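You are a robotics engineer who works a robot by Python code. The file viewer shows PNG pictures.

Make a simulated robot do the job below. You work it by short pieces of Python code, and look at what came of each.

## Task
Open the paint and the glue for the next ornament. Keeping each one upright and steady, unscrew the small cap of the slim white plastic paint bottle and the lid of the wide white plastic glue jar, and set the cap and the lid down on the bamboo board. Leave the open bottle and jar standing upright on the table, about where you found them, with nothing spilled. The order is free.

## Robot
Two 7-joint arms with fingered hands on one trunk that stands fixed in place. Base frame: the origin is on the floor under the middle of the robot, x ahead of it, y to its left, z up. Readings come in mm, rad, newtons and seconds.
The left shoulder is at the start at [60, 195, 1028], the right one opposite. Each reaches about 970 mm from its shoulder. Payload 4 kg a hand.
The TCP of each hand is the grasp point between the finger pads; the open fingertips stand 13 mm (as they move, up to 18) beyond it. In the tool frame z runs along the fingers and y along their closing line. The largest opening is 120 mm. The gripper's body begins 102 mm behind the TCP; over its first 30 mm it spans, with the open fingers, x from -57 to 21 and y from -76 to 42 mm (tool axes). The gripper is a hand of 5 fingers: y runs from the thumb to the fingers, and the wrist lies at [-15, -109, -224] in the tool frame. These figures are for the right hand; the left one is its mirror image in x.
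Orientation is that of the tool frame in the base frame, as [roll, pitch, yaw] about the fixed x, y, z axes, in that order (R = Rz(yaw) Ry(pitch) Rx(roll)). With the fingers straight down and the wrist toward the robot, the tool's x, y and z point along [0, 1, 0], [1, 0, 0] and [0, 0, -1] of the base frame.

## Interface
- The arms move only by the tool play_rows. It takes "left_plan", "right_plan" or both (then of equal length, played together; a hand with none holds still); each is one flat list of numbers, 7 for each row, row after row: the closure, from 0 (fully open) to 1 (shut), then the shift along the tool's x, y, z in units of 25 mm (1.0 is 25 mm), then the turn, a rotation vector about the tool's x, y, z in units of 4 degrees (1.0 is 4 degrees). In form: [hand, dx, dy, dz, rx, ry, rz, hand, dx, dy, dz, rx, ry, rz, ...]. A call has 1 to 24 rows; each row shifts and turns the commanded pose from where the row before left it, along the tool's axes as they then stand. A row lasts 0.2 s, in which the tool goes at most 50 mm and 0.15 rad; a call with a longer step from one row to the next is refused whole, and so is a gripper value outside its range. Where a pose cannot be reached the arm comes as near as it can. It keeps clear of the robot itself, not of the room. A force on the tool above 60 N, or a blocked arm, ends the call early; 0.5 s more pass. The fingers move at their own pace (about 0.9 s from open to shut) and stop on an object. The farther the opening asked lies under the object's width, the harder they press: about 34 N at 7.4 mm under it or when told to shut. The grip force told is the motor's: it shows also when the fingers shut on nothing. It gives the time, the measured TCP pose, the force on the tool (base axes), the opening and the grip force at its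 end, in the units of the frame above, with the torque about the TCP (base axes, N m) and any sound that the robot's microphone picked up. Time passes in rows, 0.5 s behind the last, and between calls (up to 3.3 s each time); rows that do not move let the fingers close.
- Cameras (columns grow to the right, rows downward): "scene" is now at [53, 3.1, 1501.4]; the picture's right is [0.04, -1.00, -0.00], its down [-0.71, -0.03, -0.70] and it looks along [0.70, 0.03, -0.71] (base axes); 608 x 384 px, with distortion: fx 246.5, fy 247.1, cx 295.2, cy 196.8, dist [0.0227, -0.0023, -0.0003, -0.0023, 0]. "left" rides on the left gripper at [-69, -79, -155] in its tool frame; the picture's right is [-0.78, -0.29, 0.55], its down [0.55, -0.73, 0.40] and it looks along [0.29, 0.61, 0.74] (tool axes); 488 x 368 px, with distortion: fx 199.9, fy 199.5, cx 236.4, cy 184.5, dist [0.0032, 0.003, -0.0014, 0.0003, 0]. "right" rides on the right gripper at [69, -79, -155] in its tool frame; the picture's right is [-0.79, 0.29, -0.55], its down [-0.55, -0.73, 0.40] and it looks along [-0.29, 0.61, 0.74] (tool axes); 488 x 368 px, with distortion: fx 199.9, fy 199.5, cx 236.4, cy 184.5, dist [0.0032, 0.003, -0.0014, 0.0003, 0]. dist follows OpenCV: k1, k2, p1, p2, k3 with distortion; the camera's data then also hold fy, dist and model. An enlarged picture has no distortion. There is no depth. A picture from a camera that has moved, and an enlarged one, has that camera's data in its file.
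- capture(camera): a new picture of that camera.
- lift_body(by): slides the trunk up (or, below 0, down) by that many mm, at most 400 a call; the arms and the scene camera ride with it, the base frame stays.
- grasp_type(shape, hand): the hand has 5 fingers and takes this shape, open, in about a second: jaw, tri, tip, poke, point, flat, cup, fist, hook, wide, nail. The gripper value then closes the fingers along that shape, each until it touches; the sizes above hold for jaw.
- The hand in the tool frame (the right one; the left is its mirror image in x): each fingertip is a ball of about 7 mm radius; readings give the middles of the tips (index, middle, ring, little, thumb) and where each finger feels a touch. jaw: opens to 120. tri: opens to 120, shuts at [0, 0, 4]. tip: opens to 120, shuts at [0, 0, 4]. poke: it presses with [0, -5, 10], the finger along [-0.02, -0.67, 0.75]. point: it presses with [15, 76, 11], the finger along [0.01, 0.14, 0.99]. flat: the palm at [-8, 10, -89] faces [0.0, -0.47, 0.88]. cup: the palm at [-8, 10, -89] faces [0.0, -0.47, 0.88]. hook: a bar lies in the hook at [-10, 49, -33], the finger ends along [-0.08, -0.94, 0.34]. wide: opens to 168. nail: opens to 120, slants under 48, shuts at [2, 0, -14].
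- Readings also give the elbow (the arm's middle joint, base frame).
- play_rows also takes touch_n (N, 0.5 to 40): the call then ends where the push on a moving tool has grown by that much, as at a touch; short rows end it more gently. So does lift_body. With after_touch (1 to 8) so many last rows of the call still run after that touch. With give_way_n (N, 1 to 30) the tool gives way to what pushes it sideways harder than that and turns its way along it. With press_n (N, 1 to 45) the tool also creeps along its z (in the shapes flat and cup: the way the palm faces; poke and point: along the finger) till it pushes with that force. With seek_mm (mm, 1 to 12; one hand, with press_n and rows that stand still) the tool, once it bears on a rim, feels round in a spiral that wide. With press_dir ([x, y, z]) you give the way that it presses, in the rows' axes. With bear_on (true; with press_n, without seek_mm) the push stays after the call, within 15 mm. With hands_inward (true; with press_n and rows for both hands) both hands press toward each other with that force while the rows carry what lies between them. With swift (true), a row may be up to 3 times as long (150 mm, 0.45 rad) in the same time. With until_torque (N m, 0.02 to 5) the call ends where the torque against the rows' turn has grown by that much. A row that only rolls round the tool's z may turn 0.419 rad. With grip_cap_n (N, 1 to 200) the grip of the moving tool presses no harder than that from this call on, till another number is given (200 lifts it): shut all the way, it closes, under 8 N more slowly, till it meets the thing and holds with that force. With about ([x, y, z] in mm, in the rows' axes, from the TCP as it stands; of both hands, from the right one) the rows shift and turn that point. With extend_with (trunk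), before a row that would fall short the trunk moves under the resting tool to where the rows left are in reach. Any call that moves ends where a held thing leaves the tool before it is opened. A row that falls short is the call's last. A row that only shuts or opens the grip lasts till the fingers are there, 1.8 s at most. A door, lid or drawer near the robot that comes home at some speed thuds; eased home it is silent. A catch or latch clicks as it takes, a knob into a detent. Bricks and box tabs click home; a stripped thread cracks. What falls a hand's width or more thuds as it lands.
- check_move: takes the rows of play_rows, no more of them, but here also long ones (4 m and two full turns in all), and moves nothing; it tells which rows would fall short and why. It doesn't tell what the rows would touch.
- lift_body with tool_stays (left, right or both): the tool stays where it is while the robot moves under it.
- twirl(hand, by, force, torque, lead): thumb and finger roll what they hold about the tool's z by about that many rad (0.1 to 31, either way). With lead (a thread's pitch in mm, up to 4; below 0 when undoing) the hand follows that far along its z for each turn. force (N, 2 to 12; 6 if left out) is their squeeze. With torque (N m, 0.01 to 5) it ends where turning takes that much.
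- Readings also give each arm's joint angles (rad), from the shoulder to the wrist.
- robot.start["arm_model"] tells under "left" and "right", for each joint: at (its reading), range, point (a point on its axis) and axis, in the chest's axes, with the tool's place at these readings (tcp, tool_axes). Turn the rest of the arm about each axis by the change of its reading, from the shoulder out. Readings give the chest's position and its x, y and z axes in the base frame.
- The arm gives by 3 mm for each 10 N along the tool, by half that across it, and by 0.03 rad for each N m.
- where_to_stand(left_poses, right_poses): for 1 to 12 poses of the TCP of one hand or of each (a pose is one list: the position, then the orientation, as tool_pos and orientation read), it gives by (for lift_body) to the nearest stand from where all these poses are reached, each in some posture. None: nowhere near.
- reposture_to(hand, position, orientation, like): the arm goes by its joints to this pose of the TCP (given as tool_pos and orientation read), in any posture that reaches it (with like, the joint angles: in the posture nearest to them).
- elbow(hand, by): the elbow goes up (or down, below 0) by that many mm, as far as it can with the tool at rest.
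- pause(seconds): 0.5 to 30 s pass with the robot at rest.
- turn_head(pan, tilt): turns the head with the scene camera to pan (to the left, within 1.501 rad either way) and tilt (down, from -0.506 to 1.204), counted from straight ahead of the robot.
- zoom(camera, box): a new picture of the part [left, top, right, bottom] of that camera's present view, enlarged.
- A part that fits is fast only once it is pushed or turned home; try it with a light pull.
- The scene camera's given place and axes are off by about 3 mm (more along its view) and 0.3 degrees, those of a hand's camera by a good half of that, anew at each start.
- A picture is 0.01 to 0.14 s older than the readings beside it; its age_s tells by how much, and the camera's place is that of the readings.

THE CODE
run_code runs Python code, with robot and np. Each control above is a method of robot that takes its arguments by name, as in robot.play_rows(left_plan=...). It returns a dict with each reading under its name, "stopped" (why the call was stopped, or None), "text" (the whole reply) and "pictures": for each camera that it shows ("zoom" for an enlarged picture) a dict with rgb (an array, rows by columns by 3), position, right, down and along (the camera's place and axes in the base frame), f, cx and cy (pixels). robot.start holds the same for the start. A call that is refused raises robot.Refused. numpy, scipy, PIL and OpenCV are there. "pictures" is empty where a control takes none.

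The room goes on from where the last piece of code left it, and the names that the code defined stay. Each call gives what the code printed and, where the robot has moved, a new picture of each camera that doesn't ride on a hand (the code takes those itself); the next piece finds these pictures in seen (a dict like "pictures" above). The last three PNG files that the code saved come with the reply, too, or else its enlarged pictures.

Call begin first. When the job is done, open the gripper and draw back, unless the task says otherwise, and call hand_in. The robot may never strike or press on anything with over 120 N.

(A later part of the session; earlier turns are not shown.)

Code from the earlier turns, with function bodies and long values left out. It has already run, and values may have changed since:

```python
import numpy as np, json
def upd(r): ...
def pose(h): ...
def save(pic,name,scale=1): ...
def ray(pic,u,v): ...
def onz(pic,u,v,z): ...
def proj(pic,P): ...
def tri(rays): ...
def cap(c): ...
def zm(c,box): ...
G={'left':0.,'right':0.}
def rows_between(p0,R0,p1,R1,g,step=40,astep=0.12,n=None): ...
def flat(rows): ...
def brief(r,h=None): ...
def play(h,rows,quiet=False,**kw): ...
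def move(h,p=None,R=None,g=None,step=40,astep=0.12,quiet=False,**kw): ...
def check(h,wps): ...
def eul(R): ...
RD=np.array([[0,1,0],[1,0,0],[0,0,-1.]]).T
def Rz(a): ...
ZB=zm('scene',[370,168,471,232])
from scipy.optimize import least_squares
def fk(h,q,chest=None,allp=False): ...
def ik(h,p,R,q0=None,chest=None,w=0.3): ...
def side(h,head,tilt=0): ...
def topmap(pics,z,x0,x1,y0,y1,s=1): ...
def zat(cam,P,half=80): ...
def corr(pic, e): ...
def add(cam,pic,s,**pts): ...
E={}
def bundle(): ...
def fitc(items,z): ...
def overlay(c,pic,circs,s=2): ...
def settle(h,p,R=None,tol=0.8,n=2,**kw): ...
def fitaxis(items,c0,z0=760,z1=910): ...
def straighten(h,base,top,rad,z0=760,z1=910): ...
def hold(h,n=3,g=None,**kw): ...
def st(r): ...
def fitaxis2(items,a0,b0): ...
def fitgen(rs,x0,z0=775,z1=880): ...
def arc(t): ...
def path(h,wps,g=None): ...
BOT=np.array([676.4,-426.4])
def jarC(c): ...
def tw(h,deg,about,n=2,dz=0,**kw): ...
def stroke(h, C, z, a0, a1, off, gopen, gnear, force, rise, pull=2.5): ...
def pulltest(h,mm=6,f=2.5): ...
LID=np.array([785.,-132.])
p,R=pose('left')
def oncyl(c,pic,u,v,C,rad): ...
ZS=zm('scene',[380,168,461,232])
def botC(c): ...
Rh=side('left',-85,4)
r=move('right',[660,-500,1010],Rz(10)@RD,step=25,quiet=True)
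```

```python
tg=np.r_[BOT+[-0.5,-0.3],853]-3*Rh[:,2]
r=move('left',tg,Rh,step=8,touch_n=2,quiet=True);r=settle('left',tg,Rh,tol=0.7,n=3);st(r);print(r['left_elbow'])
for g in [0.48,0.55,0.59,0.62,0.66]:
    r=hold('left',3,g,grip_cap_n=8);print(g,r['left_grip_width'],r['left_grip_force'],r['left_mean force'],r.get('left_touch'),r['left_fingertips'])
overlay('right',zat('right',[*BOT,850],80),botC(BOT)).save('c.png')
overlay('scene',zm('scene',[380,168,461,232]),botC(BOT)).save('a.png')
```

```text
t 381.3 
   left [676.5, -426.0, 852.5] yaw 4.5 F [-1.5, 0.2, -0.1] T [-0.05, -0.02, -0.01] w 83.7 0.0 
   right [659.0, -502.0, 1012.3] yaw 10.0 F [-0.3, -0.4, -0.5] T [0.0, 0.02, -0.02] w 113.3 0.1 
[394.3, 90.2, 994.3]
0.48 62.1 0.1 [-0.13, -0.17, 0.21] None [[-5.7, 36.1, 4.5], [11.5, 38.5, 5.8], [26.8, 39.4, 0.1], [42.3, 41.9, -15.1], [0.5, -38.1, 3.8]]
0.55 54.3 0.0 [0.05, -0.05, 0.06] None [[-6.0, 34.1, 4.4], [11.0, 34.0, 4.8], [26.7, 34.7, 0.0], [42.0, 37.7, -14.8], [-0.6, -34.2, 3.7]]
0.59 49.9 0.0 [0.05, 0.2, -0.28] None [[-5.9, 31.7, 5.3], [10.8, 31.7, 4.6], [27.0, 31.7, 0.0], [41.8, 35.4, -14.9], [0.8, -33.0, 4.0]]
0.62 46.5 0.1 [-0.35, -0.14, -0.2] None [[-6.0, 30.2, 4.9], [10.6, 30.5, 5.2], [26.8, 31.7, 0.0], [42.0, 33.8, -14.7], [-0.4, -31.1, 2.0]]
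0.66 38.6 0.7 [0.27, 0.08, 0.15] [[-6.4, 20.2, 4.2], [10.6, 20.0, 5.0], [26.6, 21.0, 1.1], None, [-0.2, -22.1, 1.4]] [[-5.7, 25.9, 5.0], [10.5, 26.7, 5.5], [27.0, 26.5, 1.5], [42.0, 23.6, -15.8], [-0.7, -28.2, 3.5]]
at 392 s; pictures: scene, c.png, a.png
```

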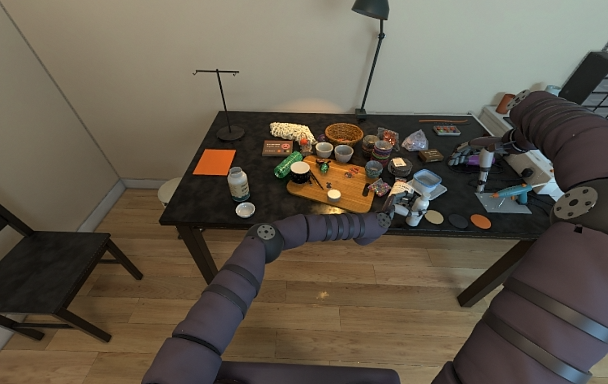

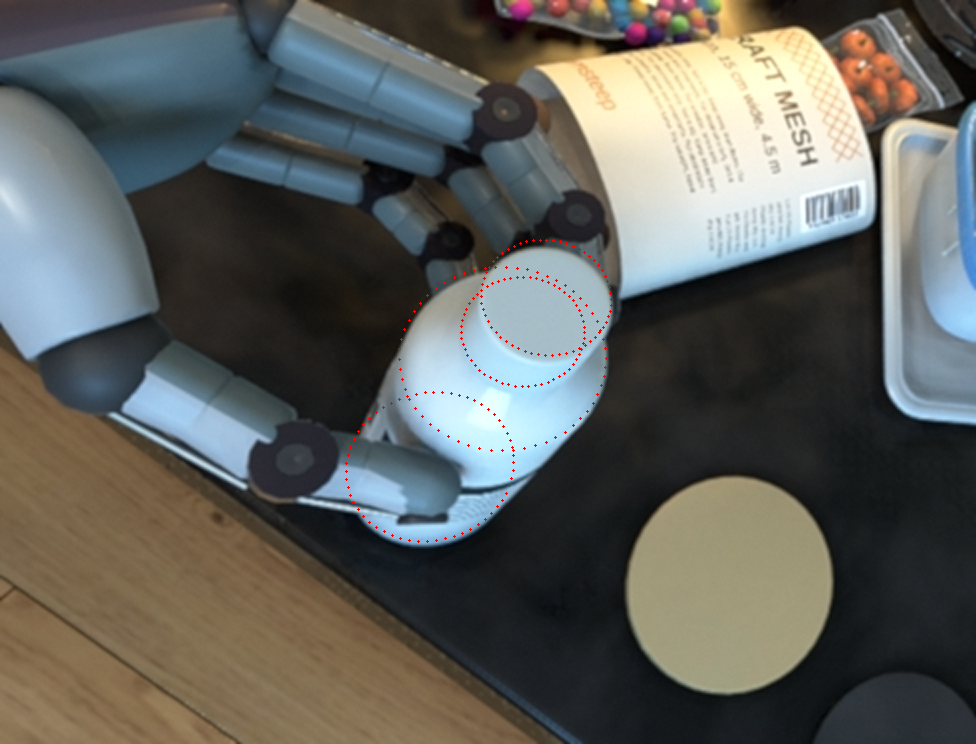

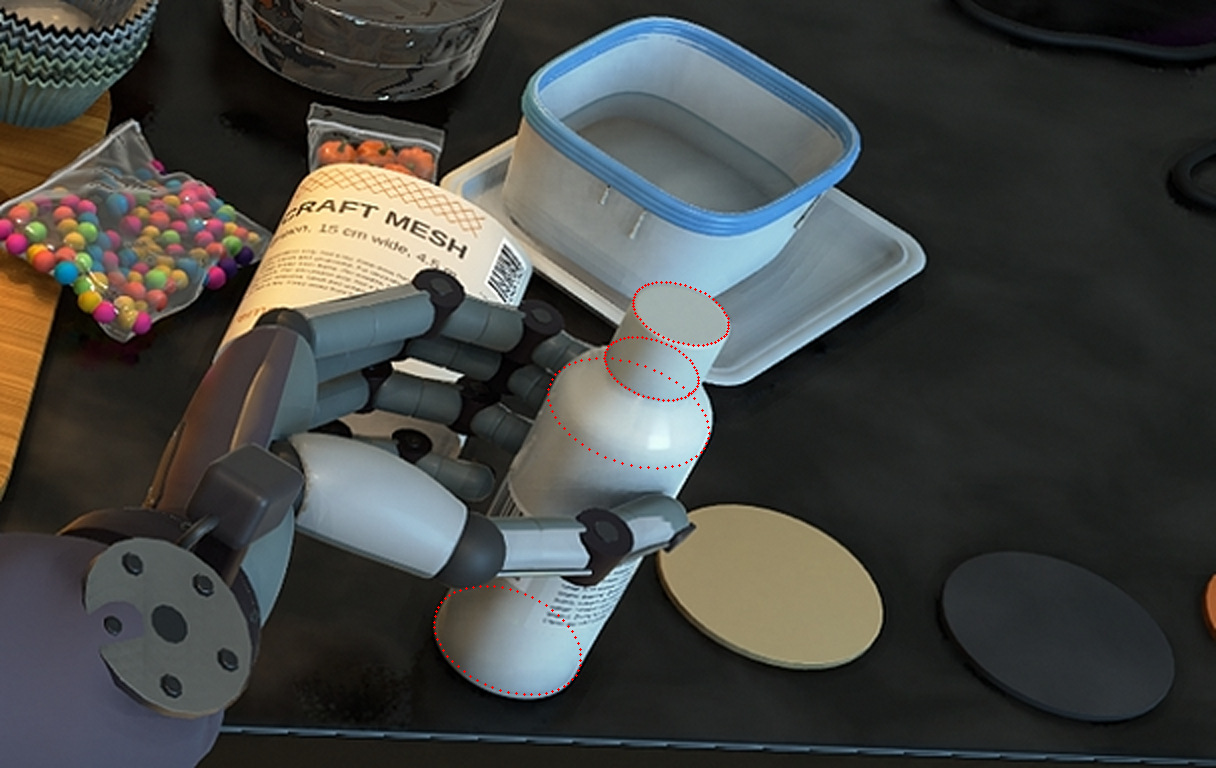

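```python
r=hold('left',2,0.72,grip_cap_n=8);r=hold('left',3,1,grip_cap_n=16);st(r)
p,R=pose('left');Cn=np.array([690.,-429.5]);Cc=BOT+[-0.7,-0.5]
wps=[(p+[0,0,1.5],R),(p+[0,0,3],R)]
for t in np.linspace(0,1,11)[1:]:
    Q=Rz(24*t);c=Cc+(Cn-Cc)*t
    wps.append((np.r_[c,p[2]+3]+Q@np.r_[p[:2]-Cc,0],Q@R))
r=play('left',path('left',wps)+[[1,0,0,0,0,0,0]]*3,quiet=True);st(r)
p,R=pose('left')
r=move('left',p+[0,0,-6],step=0.8,touch_n=4,quiet=True);r=hold('left',3);st(r)
BOT=Cn.copy()
VB3=zat('right',[*BOT,850],70);overlay('right',VB3,botC(BOT)).save('c.png')
ZS=zm('scene',[380,168,461,232]);overlay('scene',ZS,botC(BOT)).save('a.png')
```

```text
t 395.9 
   left [675.5, -427.2, 855.1] yaw 4.5 F [0.28, -0.09, 0.61] T [0.03, -0.09, -0.04] w 35.2 16.1 [[-6.1, 20.5, 3.7], [10.6, 20.7, 3.9], [28.6, 22.4, 1.1], None, [0.5, -20.9, 2.7]]
   right [659.0, -502.0, 1012.3] yaw 10.0 F [0.23, -0.01, 0.02] T [-0.01, 0.03, 0.01] w 113.3 0.0 
t 399.3 
   left [692.0, -427.5, 858.4] yaw 28.7 F [0.01, -0.12, -1.72] T [0.01, 0.0, 0.0] w 34.8 16.2 [[-5.8, 21.1, 4.2], [10.8, 21.6, 4.7], [27.1, 22.0, 0.6], None, [-0.5, -21.2, 2.2]]
   right [659.0, -502.0, 1012.2] yaw 10.0 F [-0.15, -0.08, 0.19] T [-0.03, 0.0, 0.01] w 113.3 0.1 
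t 402.5 
   left [692.1, -427.6, 854.1] yaw 28.7 F [-0.46, -0.16, 3.07] T [0.03, -0.01, -0.04] w 34.8 16.2 [[-6.4, 21.3, 4.3], [11.0, 20.6, 4.4], [26.4, 21.3, 1.0], None, [0.4, -21.2, 1.6]]
   right [658.9, -502.0, 1012.3] yaw 10.0 F [0.11, 0.17, 0.07] T [0.0, 0.02, 0.0] w 113.3 0.0
at 405 s; pictures: scene, c.png, a.png
```

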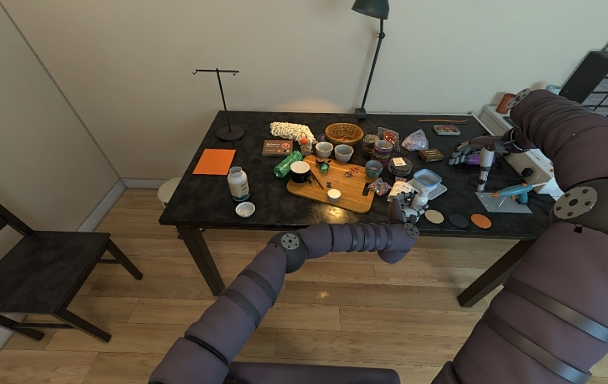

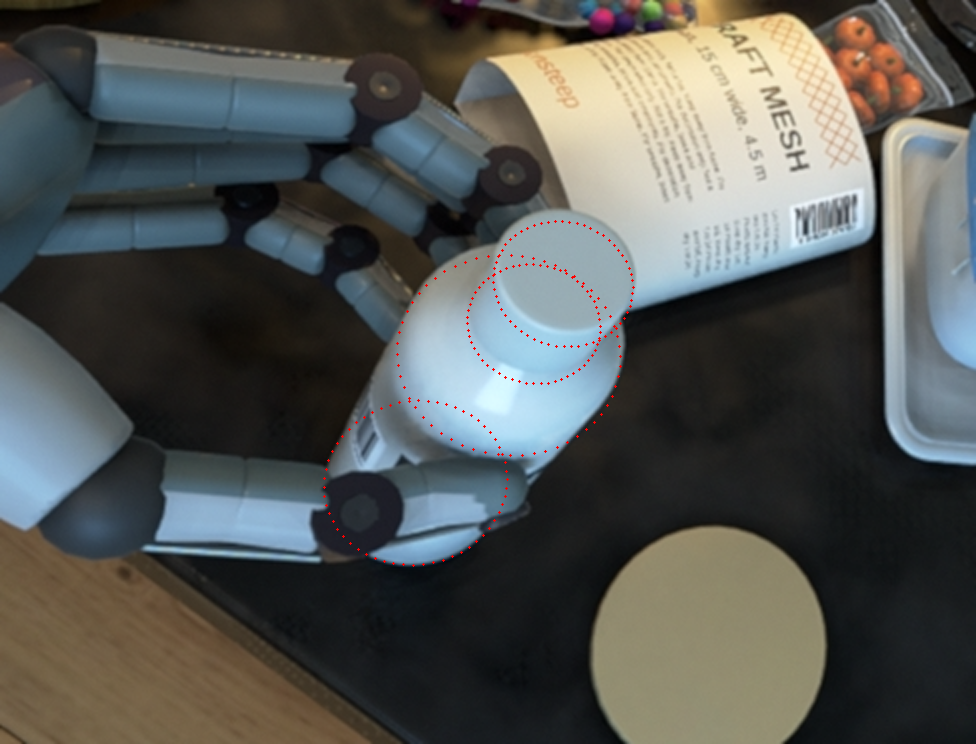

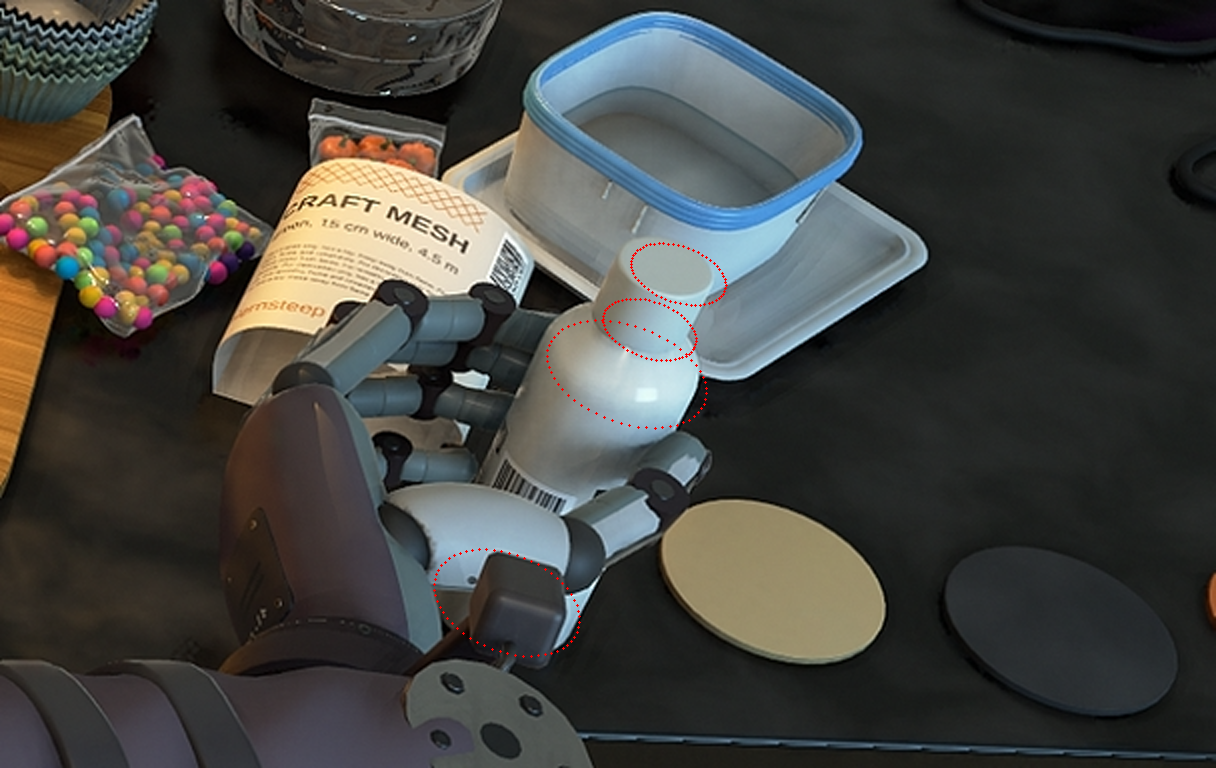

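```python
r=upd(robot.grasp_type(shape='tri',hand='right'));G['right']=0
r=hold('right',1,0.5)
r=hold('left',3,1,grip_cap_n=26)
r=move('right',[691,-428,965],Rz(25)@RD,step=25,quiet=True)
VB3=zat('right',[691,-428,850],70);save(VB3,'a.png',2)
r=move('right',[691,-428,960],Rz(-65)@RD,step=25);st(r)
VB2=zat('right',[691,-428,860],70);save(VB2,'b.png',2)
```

```text
right pos [691.5, -427.4, 959.3] ori [-3.141, 0.001, 0.43] F [0.0, 0.6, -0.4] T [-0.02, 0.01, -0.01] w 59.4 gf 0.0
  t 415.0 stopped None ['left_touch: [[-5.9, 21.2, 3.7], [9.9, 21.2, 4.0], [27.0, 21.9, -0.9], -, [0.6, -20.8, 2.0]]', "right joints allow a turn about the tool's z of: [1.047, -2.269]"]
t 415.0 
   left [692.0, -427.6, 854.2] yaw 28.8 F [-0.5, -0.1, 3.1] T [0.0, 0.01, 0.0] w 32.4 26.3 [[-5.9, 21.2, 3.7], [9.9, 21.2, 4.0], [27.0, 21.9, -0.9], None, [0.6, -20.8, 2.0]]
   right [691.5, -427.4, 959.3] yaw -65.4 F [0.0, 0.6, -0.4] T [-0.02, 0.01, -0.01] w 59.4 0.0
at 415 s; pictures: scene, a.png, b.png
```

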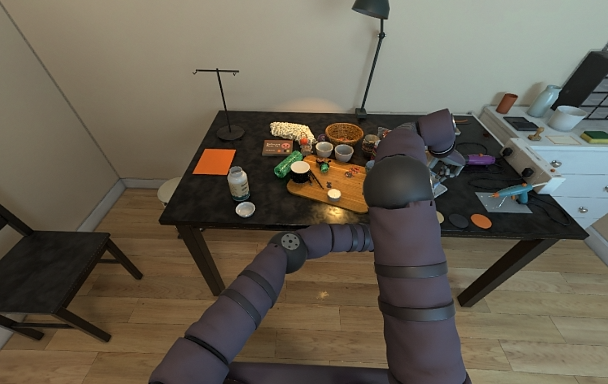

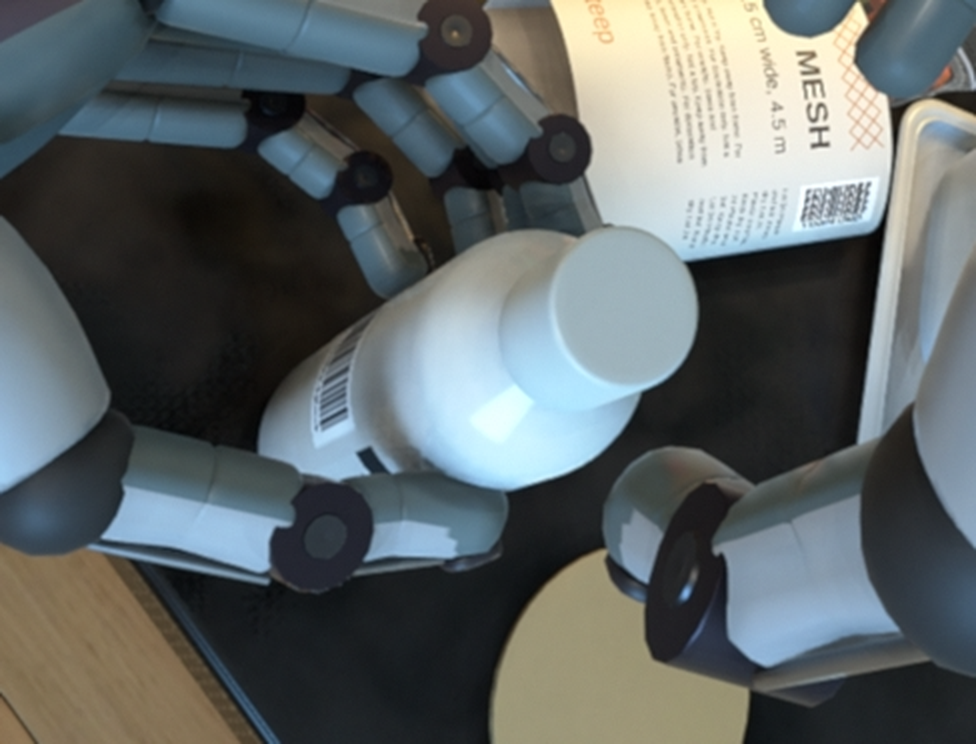

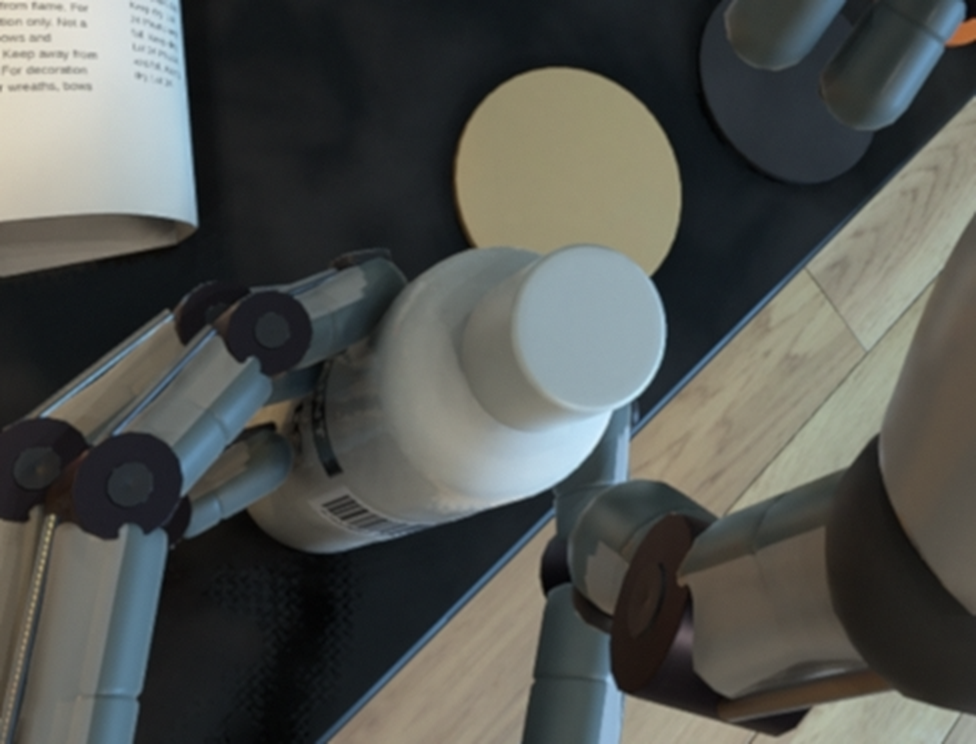

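```python
I1=[('right',VB2,2,22.3,[(350,549),(450,521),(520,501),(420,276)]),('right',VB2,2,12.8,[(500,283),(540,257),(555,426),(590,416)]),
('right',VB3,2,22.3,[(295,368),(380,306),(460,254),(540,484)]),('right',VB3,2,12.8,[(540,263),(580,238),(595,408),(635,394)])]
ax=fitaxis(I1,BOT)
ct=tri([ray(corr(VB2,E['right']),589/2,327/2),ray(corr(VB3,E['right']),624/2,307/2)]);print(ct)
```

```text
base [ 689.9 -428.7] top [ 693.1 -426.3] tilt [1.2 0.9] res [-0.2  0.1  0.2 -0.4  0.3  0.4 -0.2  0.2 -0.2  0.4 -0.1 -0.1  0.3  0.4
  0.4  0.6]
(array([ 692.89496129, -426.1983072 ,  908.73423887]), [0.2217773876794287, 0.22177738767943556])
at 415 s; pictures: none, as the robot has not moved
```

```python
r=straighten('left',[689.9,-428.7],[693.0,-426.2],19)
p,R=pose('left')
r=move('left',p+[0,0,-1.5],step=0.5,quiet=True);r=hold('left',3);st(r)
VB2=zat('right',[690,-428.7,860],70);overlay('right',VB2,botC([690,-428.7])).save('a.png')
```

```text
left pos [690.0, -429.0, 853.9] ori [2.869, 1.494, 1.801] F [0.7, 0.2, 4.3] T [0.0, -0.01, 0.05] w 32.4 gf 25.9
  t 416.7 stopped None ['left_mean force: [0.22, -0.25, 4.5]', 'left_touch: [[-6.1, 21.2, 3.8], [10.1, 21.5, 4.0], [27.2, 22.3, 0.0], -, [-0.1, -20.7, 1.8]]', 'right_mean force: [-0.21, 0.02, -0.13]', "left joints allow a turn about the tool's z of: [1.396, -2.269]"]
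t 418.5 
   left [689.9, -428.8, 853.4] yaw 28.7 F [0.6, -0.84, 6.87] T [0.05, -0.06, -0.06] w 32.1 26.6 [[-6.3, 21.5, 3.8], [10.4, 21.5, 3.5], [27.3, 23.0, 0.1], None, [0.0, -20.9, 2.0]]
   right [691.4, -427.6, 959.2] yaw -65.1 F [0.21, -0.02, -0.11] T [0.0, -0.01, -0.02] w 59.4 0.1
at 419 s; pictures: scene, a.png
```

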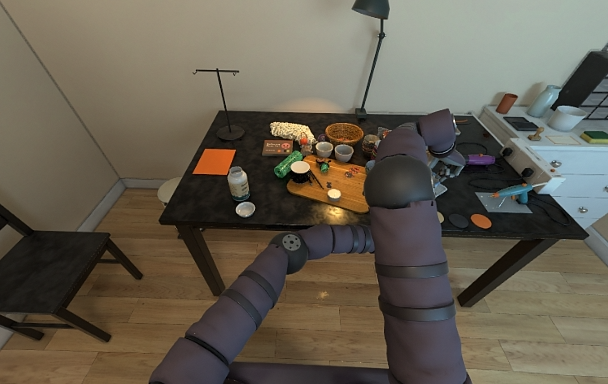

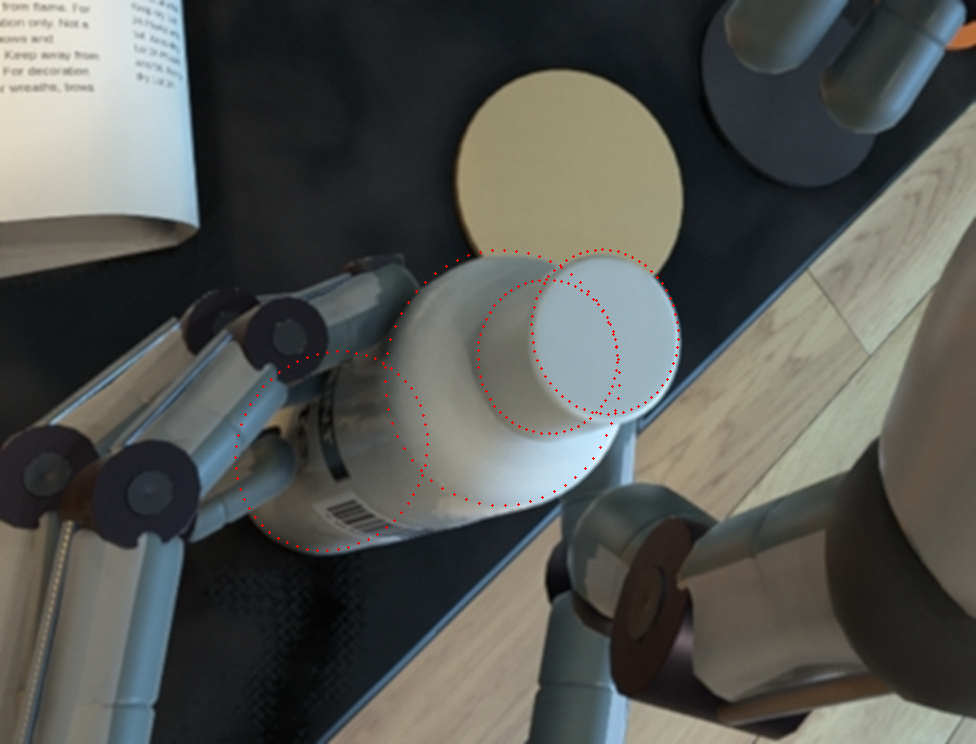

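```python
BC=np.array([689.2,-428.4]);Rg=Rz(-72)@RD
tg=np.r_[BC,904]
r=move('right',tg,Rg,step=8,touch_n=3,quiet=True);r=settle('right',tg,Rg,tol=0.7,n=3);st(r)
for g in [0.65,0.72,0.78,0.82]:
    r=hold('right',3,g,grip_cap_n=8);print(g,r['right_grip_width'],r['right_grip_force'],r['right_mean force'],r.get('right_touch'),r['right_fingertips'])
r=hold('right',3,1,grip_cap_n=10);st(r)
save(zat('left',[*BC,885],80),'a.png',2)
for i in range(6):
    r=tw('right',5,[0,0,0])
    if r['stopped'] or abs(r['right_wrist_torque'][2])>0.14: break
save(zat('left',[*BC,885],80),'b.png',2)
```

```text
t 422.8 
   left [690.1, -429.8, 851.9] yaw 28.8 F [-0.6, -0.7, 7.7] T [0.01, -0.02, -0.01] w 32.1 26.5 [[-7.7, 20.2, 3.0], [11.1, 20.9, 3.4], [27.3, 22.3, 0.1], None, [-0.1, -21.1, 1.6]]
   right [687.2, -426.2, 904.9] yaw -72.0 F [0.0, 0.3, 0.6] T [0.0, -0.01, 0.01] w 59.4 0.1 
0.65 41.5 0.2 [0.06, 0.0, -0.05] None [[9.3, 27.9, 5.6], [-9.3, 28.1, 4.3], [-24.4, -10.3, -66.3], [-36.7, -11.4, -73.4], [-0.6, -29.5, 4.8]]
0.72 32.2 0.0 [0.2, -0.13, -0.11] None [[9.6, 24.4, 5.4], [-8.7, 23.8, 4.7], [-24.4, -10.3, -66.3], [-36.7, -11.4, -73.4], [0.3, -24.4, 4.2]]
0.78 26.8 0.0 [0.0, -0.15, -0.17] None [[8.6, 20.4, 5.4], [-9.3, 20.4, 4.5], [-24.4, -10.3, -66.3], [-36.7, -11.4, -73.4], [-0.4, -22.1, 3.9]]
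0.82 22.6 3.0 [-0.23, 0.4, 0.27] [[7.3, 13.2, 4.1], [-5.4, 12.8, 4.3], None, None, [0.9, -11.9, 3.5]] [[8.1, 18.4, 5.2], [-9.1, 16.7, 3.8], [-24.1, -10.4, -67.8], [-36.8, -10.4, -75.2], [-0.3, -18.7, 3.2]]
t 430.1 
   left [690.2, -429.9, 851.8] yaw 28.8 F [1.01, -1.2, 6.77] T [0.05, -0.04, -0.01] w 32.2 26.3 [[-5.7, 21.3, 4.5], [10.5, 20.5, 3.6], [26.8, 21.7, 0.7], None, [-0.4, -20.8, 1.5]]
   right [687.7, -427.1, 903.8] yaw -72.0 F [-0.36, 0.66, 1.11] T [0.04, -0.01, 0.0] w 20.4 10.1 [[7.9, 13.5, 5.0], [-5.0, 11.5, 4.2], None, None, [1.1, -11.5, 2.7]]
yaw -67.5 Tz -0.04 0.02 F [-0.8, -0.5, 1.7] [0.8, -1.2, 6.5] z 903.9 w 20.4 10.3 thumb [0.8, -17.4, 3.2] 
    touch [[6.6, 13.4, 5.2], [-5.0, 12.2, 6.0], None, None, [2.0, -12.1, 3.3]] 
    hold [[-6.0, 21.4, 4.1], [10.1, 20.8, 4.3], [27.1, 21.8, 0.8], None, [-0.4, -20.9, 1.8]] []
yaw -62.3 Tz -0.07 0.05 F [-0.5, -0.4, 1.7] [1.2, 0.9, 5.9] z 904.1 w 20.1 10.2 thumb [1.2, -16.4, 2.9] 
    touch [[7.1, 13.0, 5.2], [-4.6, 12.3, 7.7], None, None, [0.9, -12.1, 3.3]] 
    hold [[-6.2, 21.1, 3.9], [9.6, 20.7, 3.6], [26.7, 22.0, 0.2], None, [-1.1, -21.2, 2.3]] []
yaw -57.7 Tz -0.13 0.1 F [-0.4, -0.2, -0.3] [2.2, 0.4, 5.9] z 904.2 w 19.6 9.8 thumb [1.2, -16.4, 2.9] 
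    touch [[7.3, 13.3, 4.2], [-5.4, 11.2, 6.4], None, None, [2.0, -12.4, 2.5]] 
    hold [[-6.3, 21.1, 4.2], [10.4, 21.4, 4.3], [25.6, 20.9, -0.2], None, [-0.7, -21.3, 2.2]] []
yaw -52.6 Tz -0.19 0.13 F [-1.1, -0.5, 0.3] [1.0, -0.5, 6.5] z 904.0 w 19.6 10.2 thumb [1.2, -16.4, 2.9] 
    touch [[7.4, 12.9, 5.2], [-6.0, 10.1, 6.9], None, None, [2.7, -11.4, 2.6]] 
    hold [[-5.0, 21.3, 4.6], [9.6, 21.1, 4.2], [26.2, 20.4, -0.4], None, [-0.6, -21.0, 2.1]] []
at 434 s; pictures: scene, a.png, b.png
```

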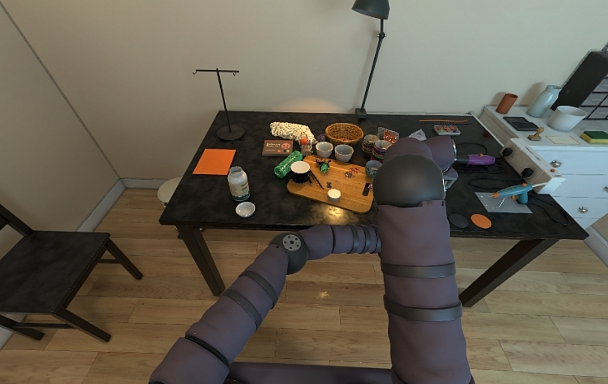

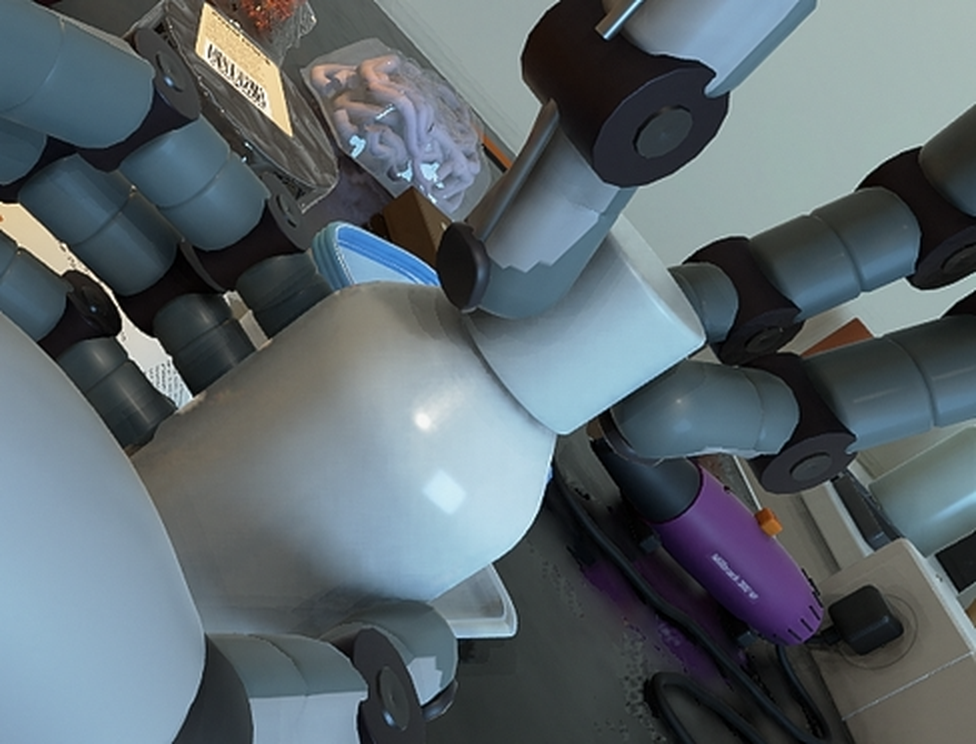

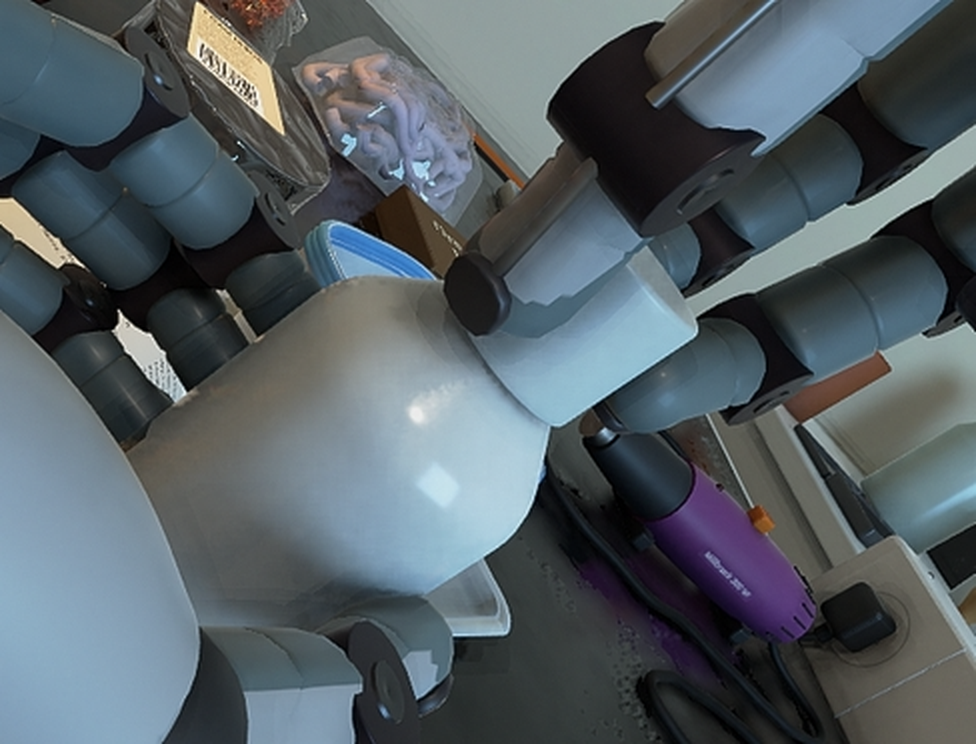

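```python
def capc(r,rad=12.4):
    t=[x for x in (r.get('right_touch') or []) if x is not None]
    if len(t)<3: return None
    P=np.array(t)[:,:2]
    return least_squares(lambda c:np.hypot(*(P-c).T)-rad,[0,0]).x.round(1)
r=play('right',[[1,0,0,0,0,0,1.25]]*4,quiet=True)
r=hold('right',1,0.68)
BC=np.array([689.0,-427.4]);Rg=Rz(-85)@RD;off=np.array([-2.5,0.3,0])
tg=np.r_[BC,904.5]-Rg@off
print(check('right',[(tg,Rg)]))
r=move('right',tg,Rg,astep=0.06,quiet=True);r=settle('right',tg,Rg,tol=0.7,n=3)
r=hold('left',3,1,grip_cap_n=34);st(r)
for g in [0.76,0.82]:
    r=hold('right',3,g,grip_cap_n=8);print(g,r['right_grip_width'],r['right_grip_force'],r['right_mean force'],r.get('right_touch'),capc(r))
r=hold('right',3,1,grip_cap_n=12);st(r);print(capc(r))
save(zat('left',[*BC,885],80),'a.png',2)
```

```text
every row is in reach
right fingertips at the last pose, as now bent (base frame): [[703.0, -452.0, 900.0], [686.0, -454.0, 901.0], [667.0, -419.0, 971.0], [654.0, -419.0, 978.0], [689.0, -400.0, 901.0]]
t 440.4 
   left [689.6, -428.3, 852.9] yaw 28.6 F [0.36, -0.11, 7.03] T [0.03, -0.08, -0.04] w 30.2 33.7 [[-5.2, 20.7, 4.1], [11.4, 21.2, 3.9], [27.0, 22.0, 0.2], None, [-0.1, -20.0, 2.1]]
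   right [691.4, -426.5, 905.7] yaw -84.7 F [-0.1, -0.04, -0.11] T [-0.02, -0.03, 0.05] w 38.6 0.2 
0.76 29.7 0.1 [0.13, -0.1, -0.05] None None
0.82 21.5 1.1 [-0.07, 0.45, 0.23] [[5.9, 12.0, 5.3], [-6.1, 13.3, 4.4], None, None, [0.3, -10.6, 3.1]] [-1.2  1.8]
t 444.7 
   left [689.3, -428.4, 852.9] yaw 28.5 F [0.09, -0.4, 7.01] T [0.04, -0.06, 0.0] w 30.0 33.7 [[-5.0, 20.5, 4.0], [10.5, 20.6, 4.5], [26.6, 21.8, -0.4], None, [0.5, -19.5, 1.8]]
   right [691.6, -426.5, 904.2] yaw -84.7 F [-0.15, 0.68, 0.26] T [-0.03, 0.01, -0.02] w 18.9 12.3 [[5.3, 12.0, 3.6], [-5.6, 14.1, 4.4], None, None, [-0.2, -10.6, 4.3]]
[-2.1  2. ]
at 445 s; pictures: scene, a.png
```

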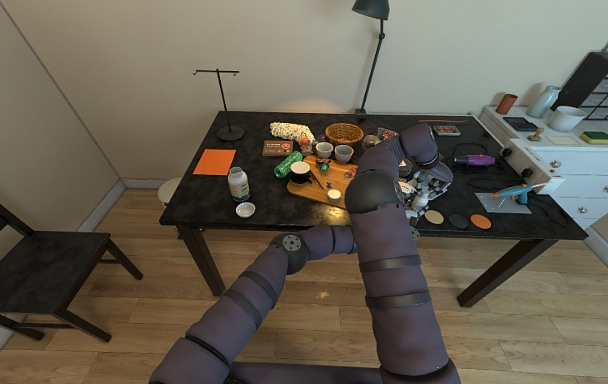

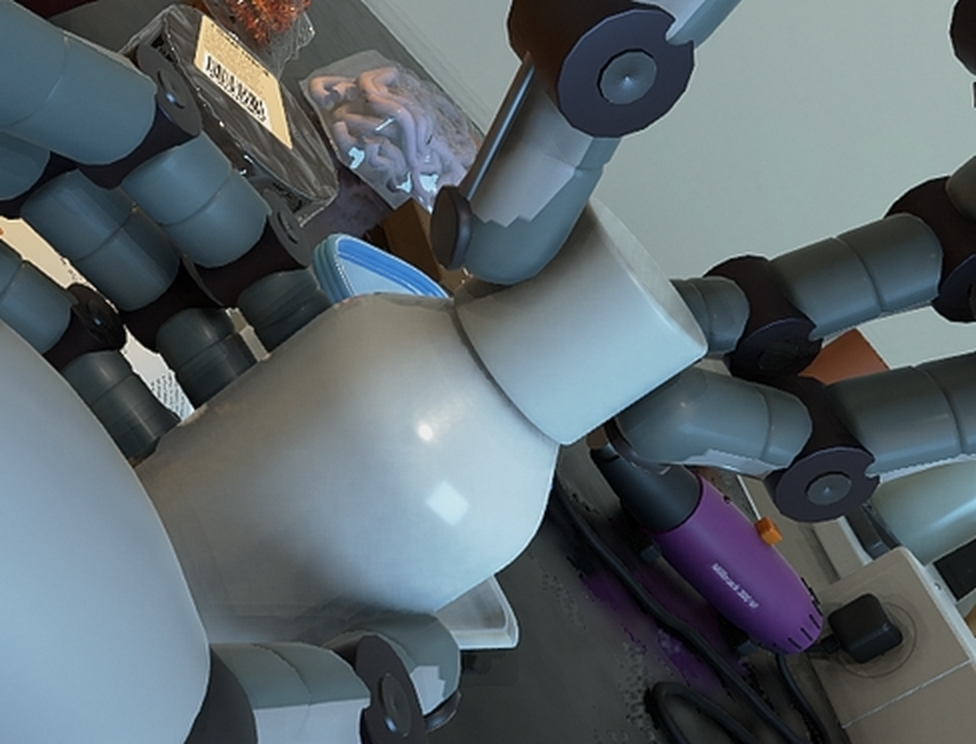

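```python
def step(deg,dx=0,dz=0,about=(-1,1,0)):
    r=play('right',[[1,dx/50,0,dz/50,0,0,-deg/8]]*2,quiet=True,about=list(about))
    R=pose('right')[1];F=R.T@np.array(r['right_ft_force']);c=capc(r)
    print('yaw %.1f'%np.degrees(np.arctan2(R[1,1],R[0,1])),'Tz',r['right_wrist_torque'][2],r['left_wrist_torque'][2],'Ftool',F.round(1),'c',c,'w',r['right_grip_width'],r['right_grip_force'],'tips',[r['right_fingertips'][i] for i in (0,1,4)],[l for l in r['text'].split('\n') if 'sound' in l or 'hear' in l])
    return r,c,F
for i in range(3): r,c,F=step(4,0.3)
r=hold('right',3,1,grip_cap_n=22);print(capc(r),r['right_mean force'],r['right_wrist_torque'])
r=hold('right',3,1,grip_cap_n=34);print(capc(r),r['right_mean force'],r['right_wrist_torque'],r['right_touch'])
c=capc(r);peak=0
for i in range(5):
    if c is None or abs(c[0])>3.2: print('drift');break
    r,c,F=step(3,np.clip(0.5+0.4*c[0],0,1.5))
    T=(r['left_wrist_torque'][2]-r['right_wrist_torque'][2])/2
    if r['stopped'] or np.hypot(*F[:2])>9 or T<peak-0.12: break
    peak=max(peak,T)
if c is None or abs(c[0])>3.2: r=hold('right',1,1,grip_cap_n=10)
print(r.get('left_touch'))
save(zat('left',[*BC,885],80),'a.png',2)
```

```text
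yaw -81.3 Tz -0.08 0.01 Ftool [-0.5  0.  -2.4] c [-0.7  2.4] w 18.8 12.4 tips [[9.1, 15.8, 4.3], [-8.9, 17.4, 4.2], [1.1, -16.2, 3.7]] []
yaw -76.9 Tz -0.06 0.07 Ftool [-1.6  0.  -2.1] c [-2.2  1.5] w 18.5 11.9 tips [[9.1, 15.8, 4.3], [-8.9, 17.4, 4.2], [1.6, -16.4, 4.0]] []
yaw -73.0 Tz -0.11 0.06 Ftool [-0.9 -2.3 -1.5] c [-2.5  1.6] w 18.4 12.0 tips [[9.1, 15.8, 4.3], [-8.9, 17.4, 4.2], [1.6, -16.4, 4.0]] []
[-1.1  1.6] [-0.85, 2.09, 0.97] [-0.01, -0.01, -0.13]
[-2.2  2.1] [-0.72, 2.42, 0.72] [0.0, 0.03, -0.11] [[6.9, 10.5, 3.7], [-6.5, 14.0, 6.3], None, None, [1.3, -10.1, 3.2]]
yaw -70.2 Tz -0.21 0.15 Ftool [-1.2 -2.5 -3.8] c [-1.5  2.7] w 14.4 33.6 tips [[8.8, 14.6, 4.2], [-10.5, 17.6, 3.8], [2.0, -14.0, 4.1]] []
yaw -67.4 Tz -0.24 0.22 Ftool [ 0.3 -3.3 -2.9] c [-2.6  2.6] w 14.5 33.6 tips [[8.8, 14.6, 4.2], [-10.5, 17.6, 3.8], [2.3, -14.6, 2.6]] []
yaw -64.6 Tz -0.29 0.26 Ftool [ 0.6 -3.2 -2.1] c [-2.3  2.1] w 14.8 33.9 tips [[8.8, 14.6, 4.2], [-10.5, 17.6, 3.8], [2.3, -14.6, 2.6]] []
yaw -61.5 Tz -0.29 0.29 Ftool [ 0.8 -3.4 -2.2] c [-2.3  2.7] w 14.2 33.6 tips [[9.4, 13.6, 4.3], [-10.5, 17.6, 3.8], [2.3, -14.6, 2.6]] []
yaw -58.7 Tz -0.37 0.36 Ftool [-0.4 -3.2 -1.2] c [-4.1  2.3] w 14.1 33.8 tips [[9.9, 13.1, 4.2], [-10.7, 17.9, 4.3], [2.3, -14.6, 2.6]] []
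[[-6.5, 20.6, 4.4], [11.2, 20.8, 3.8], [26.5, 20.8, -1.1], None, [-0.6, -21.1, 2.8]]
at 454 s; pictures: scene, a.png
```

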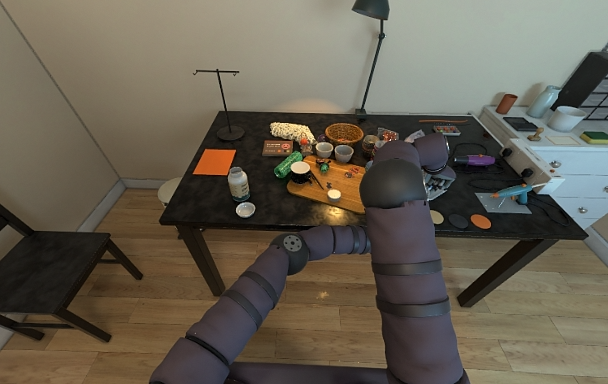

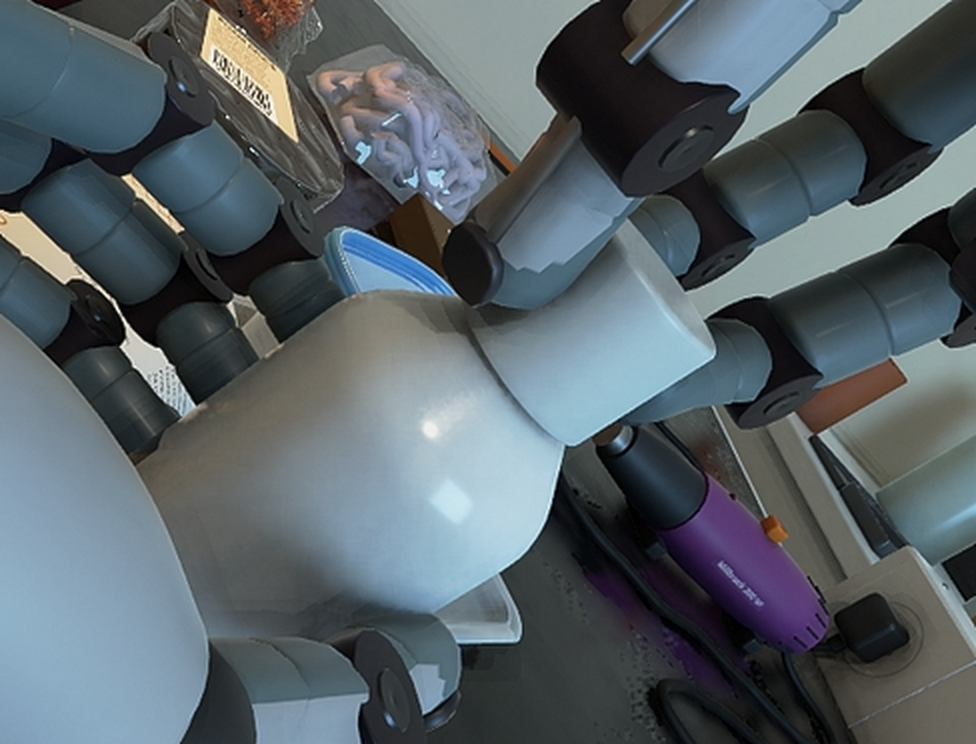

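```python
r=hold('right',3);st(r);c=capc(r);print(c)
r=hold('right',1,0.68)
Rg=Rz(-85)@RD;off=np.array([-1.2,0.3,0]);BC=np.array([689.3,-428.0])
tg=np.r_[BC,904.5]-Rg@off
r=move('right',tg,Rg,astep=0.06,quiet=True);r=settle('right',tg,Rg,tol=0.7,n=3);r=hold('right',3);st(r)
for g in [0.76,0.82]:
    r=hold('right',3,g,grip_cap_n=8);print(g,r['right_grip_width'],r['right_grip_force'],r['right_mean force'],r.get('right_touch'),capc(r))
def capavg(n=3):
    cs=[capc(hold('right',1)) for i in range(n)]
    cs=[c for c in cs if c is not None]
    return np.mean(cs,0).round(1) if cs else None
r=hold('right',3,1,grip_cap_n=12);st(r);print(capavg())
```

```text
t 454.5 
   left [689.9, -430.0, 853.8] yaw 28.9 F [-0.37, -2.7, 6.45] T [0.04, -0.06, 0.22] w 29.3 33.8 [[-5.6, 21.6, 4.5], [10.2, 21.5, 3.8], [27.6, 21.2, -0.6], None, [-0.2, -21.1, 2.2]]
   right [692.0, -425.3, 903.8] yaw -58.2 F [-0.06, 2.55, 1.04] T [0.02, -0.02, -0.22] w 17.6 9.8 [[4.9, 10.7, 3.3], [-7.3, 14.0, 4.5], None, None, [-1.5, -10.9, 4.0]]
[-3.7  1.7]
t 460.7 
   left [688.5, -428.8, 852.8] yaw 28.5 F [-0.43, -0.88, 6.73] T [0.0, -0.05, 0.04] w 28.8 34.8 [[-5.5, 21.3, 3.9], [11.0, 21.0, 4.3], [27.5, 22.2, -0.6], None, [0.3, -21.4, 2.1]]
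   right [689.8, -426.1, 902.8] yaw -84.8 F [0.07, 0.05, -0.03] T [0.01, -0.01, -0.03] w 38.9 0.0 
0.76 27.3 0.1 [-0.11, 0.15, 0.08] None None
0.82 19.9 2.6 [0.03, 0.81, 0.22] [[6.1, 10.6, 4.8], [-5.9, 12.6, 4.3], None, None, [0.6, -12.3, 4.7]] [-1.4  0.5]
t 465.0 
   left [688.5, -428.9, 852.8] yaw 28.5 F [-0.23, -1.22, 6.46] T [0.02, -0.06, -0.03] w 28.8 34.4 [[-5.9, 21.3, 4.1], [11.3, 21.2, 4.3], [27.7, 21.7, -1.2], None, [-0.7, -21.1, 2.3]]
   right [689.9, -425.9, 902.8] yaw -84.8 F [0.02, 0.8, 0.37] T [0.0, 0.05, -0.04] w 19.8 12.0 [[7.0, 10.7, 3.9], [-7.0, 11.7, 4.9], None, None, [0.6, -12.1, 2.8]]
[-0.6  1. ]
at 466 s; pictures: scene
```

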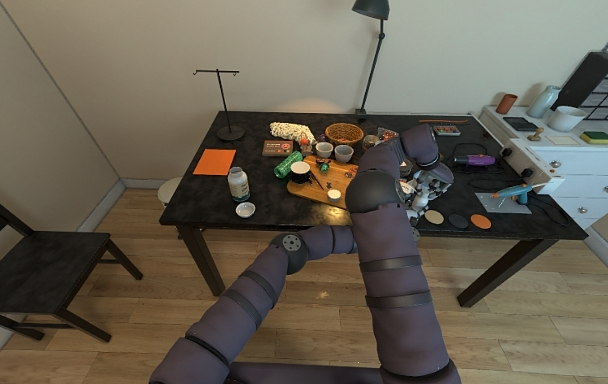

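```python
def cx(r):
    c=capc(r)
    if c is None: return None
    t=r['right_fingertips'];return round(0.5*c[0]+0.5*(t[0][1]-t[1][1])/1.15,1)
for i in range(2): r,c,F=step(4,0.1,about=(-0.5,0.8,0));print('   cx',cx(r))
r=hold('right',3,1,grip_cap_n=22)
r=hold('right',3,1,grip_cap_n=34);print(cx(r),r['right_mean force'],r['right_wrist_torque'],r['right_touch'])
def wind(n):
    global r,peak
    for i in range(n):
        x=cx(r)
        if x is None or abs(x+0.5)>3.6: print('drift');r=hold('right',1,1,grip_cap_n=10);return 'drift'
        r,c,F=step(3,np.clip(0.6*(x+0.5),-1.5,1.5),about=(-0.5,1.2,0));print('   cx',cx(r))
        T=(r['left_wrist_torque'][2]-r['right_wrist_torque'][2])/2
        if T<peak-0.15: r=hold('right',1,1,grip_cap_n=12);return 'drop'
        if r['stopped'] or np.hypot(*F[:2])>9: r=hold('right',1,1,grip_cap_n=10);return 'force'
        peak=max(peak,T)
peak=0
print(wind(9),peak)
st(r)
save(zat('left',[*BC,885],80),'a.png',2)
```

```text
yaw -81.2 Tz -0.01 0.02 Ftool [ 1.4 -1.6  0. ] c [-1.7  0.4] w 19.4 12.3 tips [[8.9, 16.5, 4.0], [-8.8, 15.9, 4.1], [0.5, -18.1, 3.8]] []
   cx -0.6
yaw -77.3 Tz -0.11 0.07 Ftool [-1.2 -1.2 -1.3] c [0.  1.2] w 19.4 12.0 tips [[8.9, 16.5, 4.0], [-8.8, 15.9, 4.1], [2.3, -16.8, 4.0]] []
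   cx 0.3
-1.9 [0.07, 1.69, 1.3] [-0.08, 0.06, -0.11] [[5.8, 11.2, 4.1], [-6.6, 12.8, 9.6], None, None, [-0.1, -12.1, 4.0]]
yaw -74.4 Tz -0.15 0.15 Ftool [-1.  -0.7 -0.9] c [-1.2  1. ] w 13.6 33.9 tips [[9.3, 14.7, 4.2], [-8.6, 16.5, 3.8], [1.8, -15.7, 4.1]] []
   cx -1.4
yaw -71.3 Tz -0.24 0.21 Ftool [ 0.6 -2.7 -3. ] c [-1.3  1.2] w 13.7 33.9 tips [[9.3, 14.7, 4.2], [-8.6, 16.5, 3.8], [2.3, -15.1, 4.6]] []
   cx -1.4
yaw -68.5 Tz -0.26 0.23 Ftool [ 1.5 -1.3 -3.4] c [0.5 1.4] w 13.1 33.8 tips [[8.4, 14.8, 4.0], [-8.6, 16.5, 3.8], [2.3, -15.1, 4.6]] []
   cx -0.5
yaw -65.8 Tz -0.36 0.33 Ftool [ 3.5 -0.3 -3.1] c [-0.   0.9] w 13.1 33.6 tips [[8.4, 14.8, 4.0], [-8.1, 15.7, 4.9], [2.3, -15.1, 4.6]] []
   cx -0.4
yaw -62.6 Tz -0.39 0.41 Ftool [ 2.  -0.2 -1.9] c [-0.9  0.3] w 13.1 33.9 tips [[8.4, 14.8, 4.0], [-8.8, 16.2, 5.2], [2.3, -15.1, 4.6]] []
   cx -1.1
yaw -59.7 Tz -0.47 0.43 Ftool [ 2.6  0.7 -2.9] c [-0.   0.8] w 13.2 33.9 tips [[8.4, 14.8, 4.0], [-8.8, 16.2, 5.2], [3.4, -16.6, 4.1]] []
   cx -0.6
yaw -56.8 Tz -0.5 0.49 Ftool [ 2.4  0.  -1.7] c [-0.2  1.2] w 13.2 34.1 tips [[8.4, 14.8, 4.0], [-8.8, 16.2, 5.2], [3.4, -16.6, 4.1]] []
   cx -0.7
yaw -53.8 Tz -0.51 0.47 Ftool [ 0.8 -1.  -2.6] c [0.1 0.7] w 13.2 34.1 tips [[8.4, 14.8, 4.0], [-8.8, 16.2, 5.2], [3.4, -16.6, 4.1]] []
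   cx -0.6
yaw -50.9 Tz -0.44 0.5 Ftool [ 1.3 -1.9 -2.9] c [-0.5  1. ] w 13.6 34.1 tips [[7.9, 14.6, 5.9], [-8.8, 16.2, 5.2], [5.2, -16.6, 4.0]] []
   cx -0.9
None 0.495
t 476.8 
   left [689.7, -428.5, 853.6] yaw 29.4 F [0.5, -2.0, 5.3] T [0.03, -0.05, 0.5] w 29.0 34.2 [[-6.2, 19.7, 3.9], [11.3, 20.7, 4.1], [27.3, 19.6, -0.9], None, [0.1, -21.8, 0.3]]
   right [687.4, -427.5, 902.9] yaw -50.9 F [-0.2, 2.3, 2.9] T [-0.12, 0.04, -0.44] w 13.6 34.1 [[7.3, 10.8, 4.9], [-6.1, 12.7, 8.6], None, None, [2.6, -11.7, 4.6]]
at 477 s; pictures: scene, a.png
```

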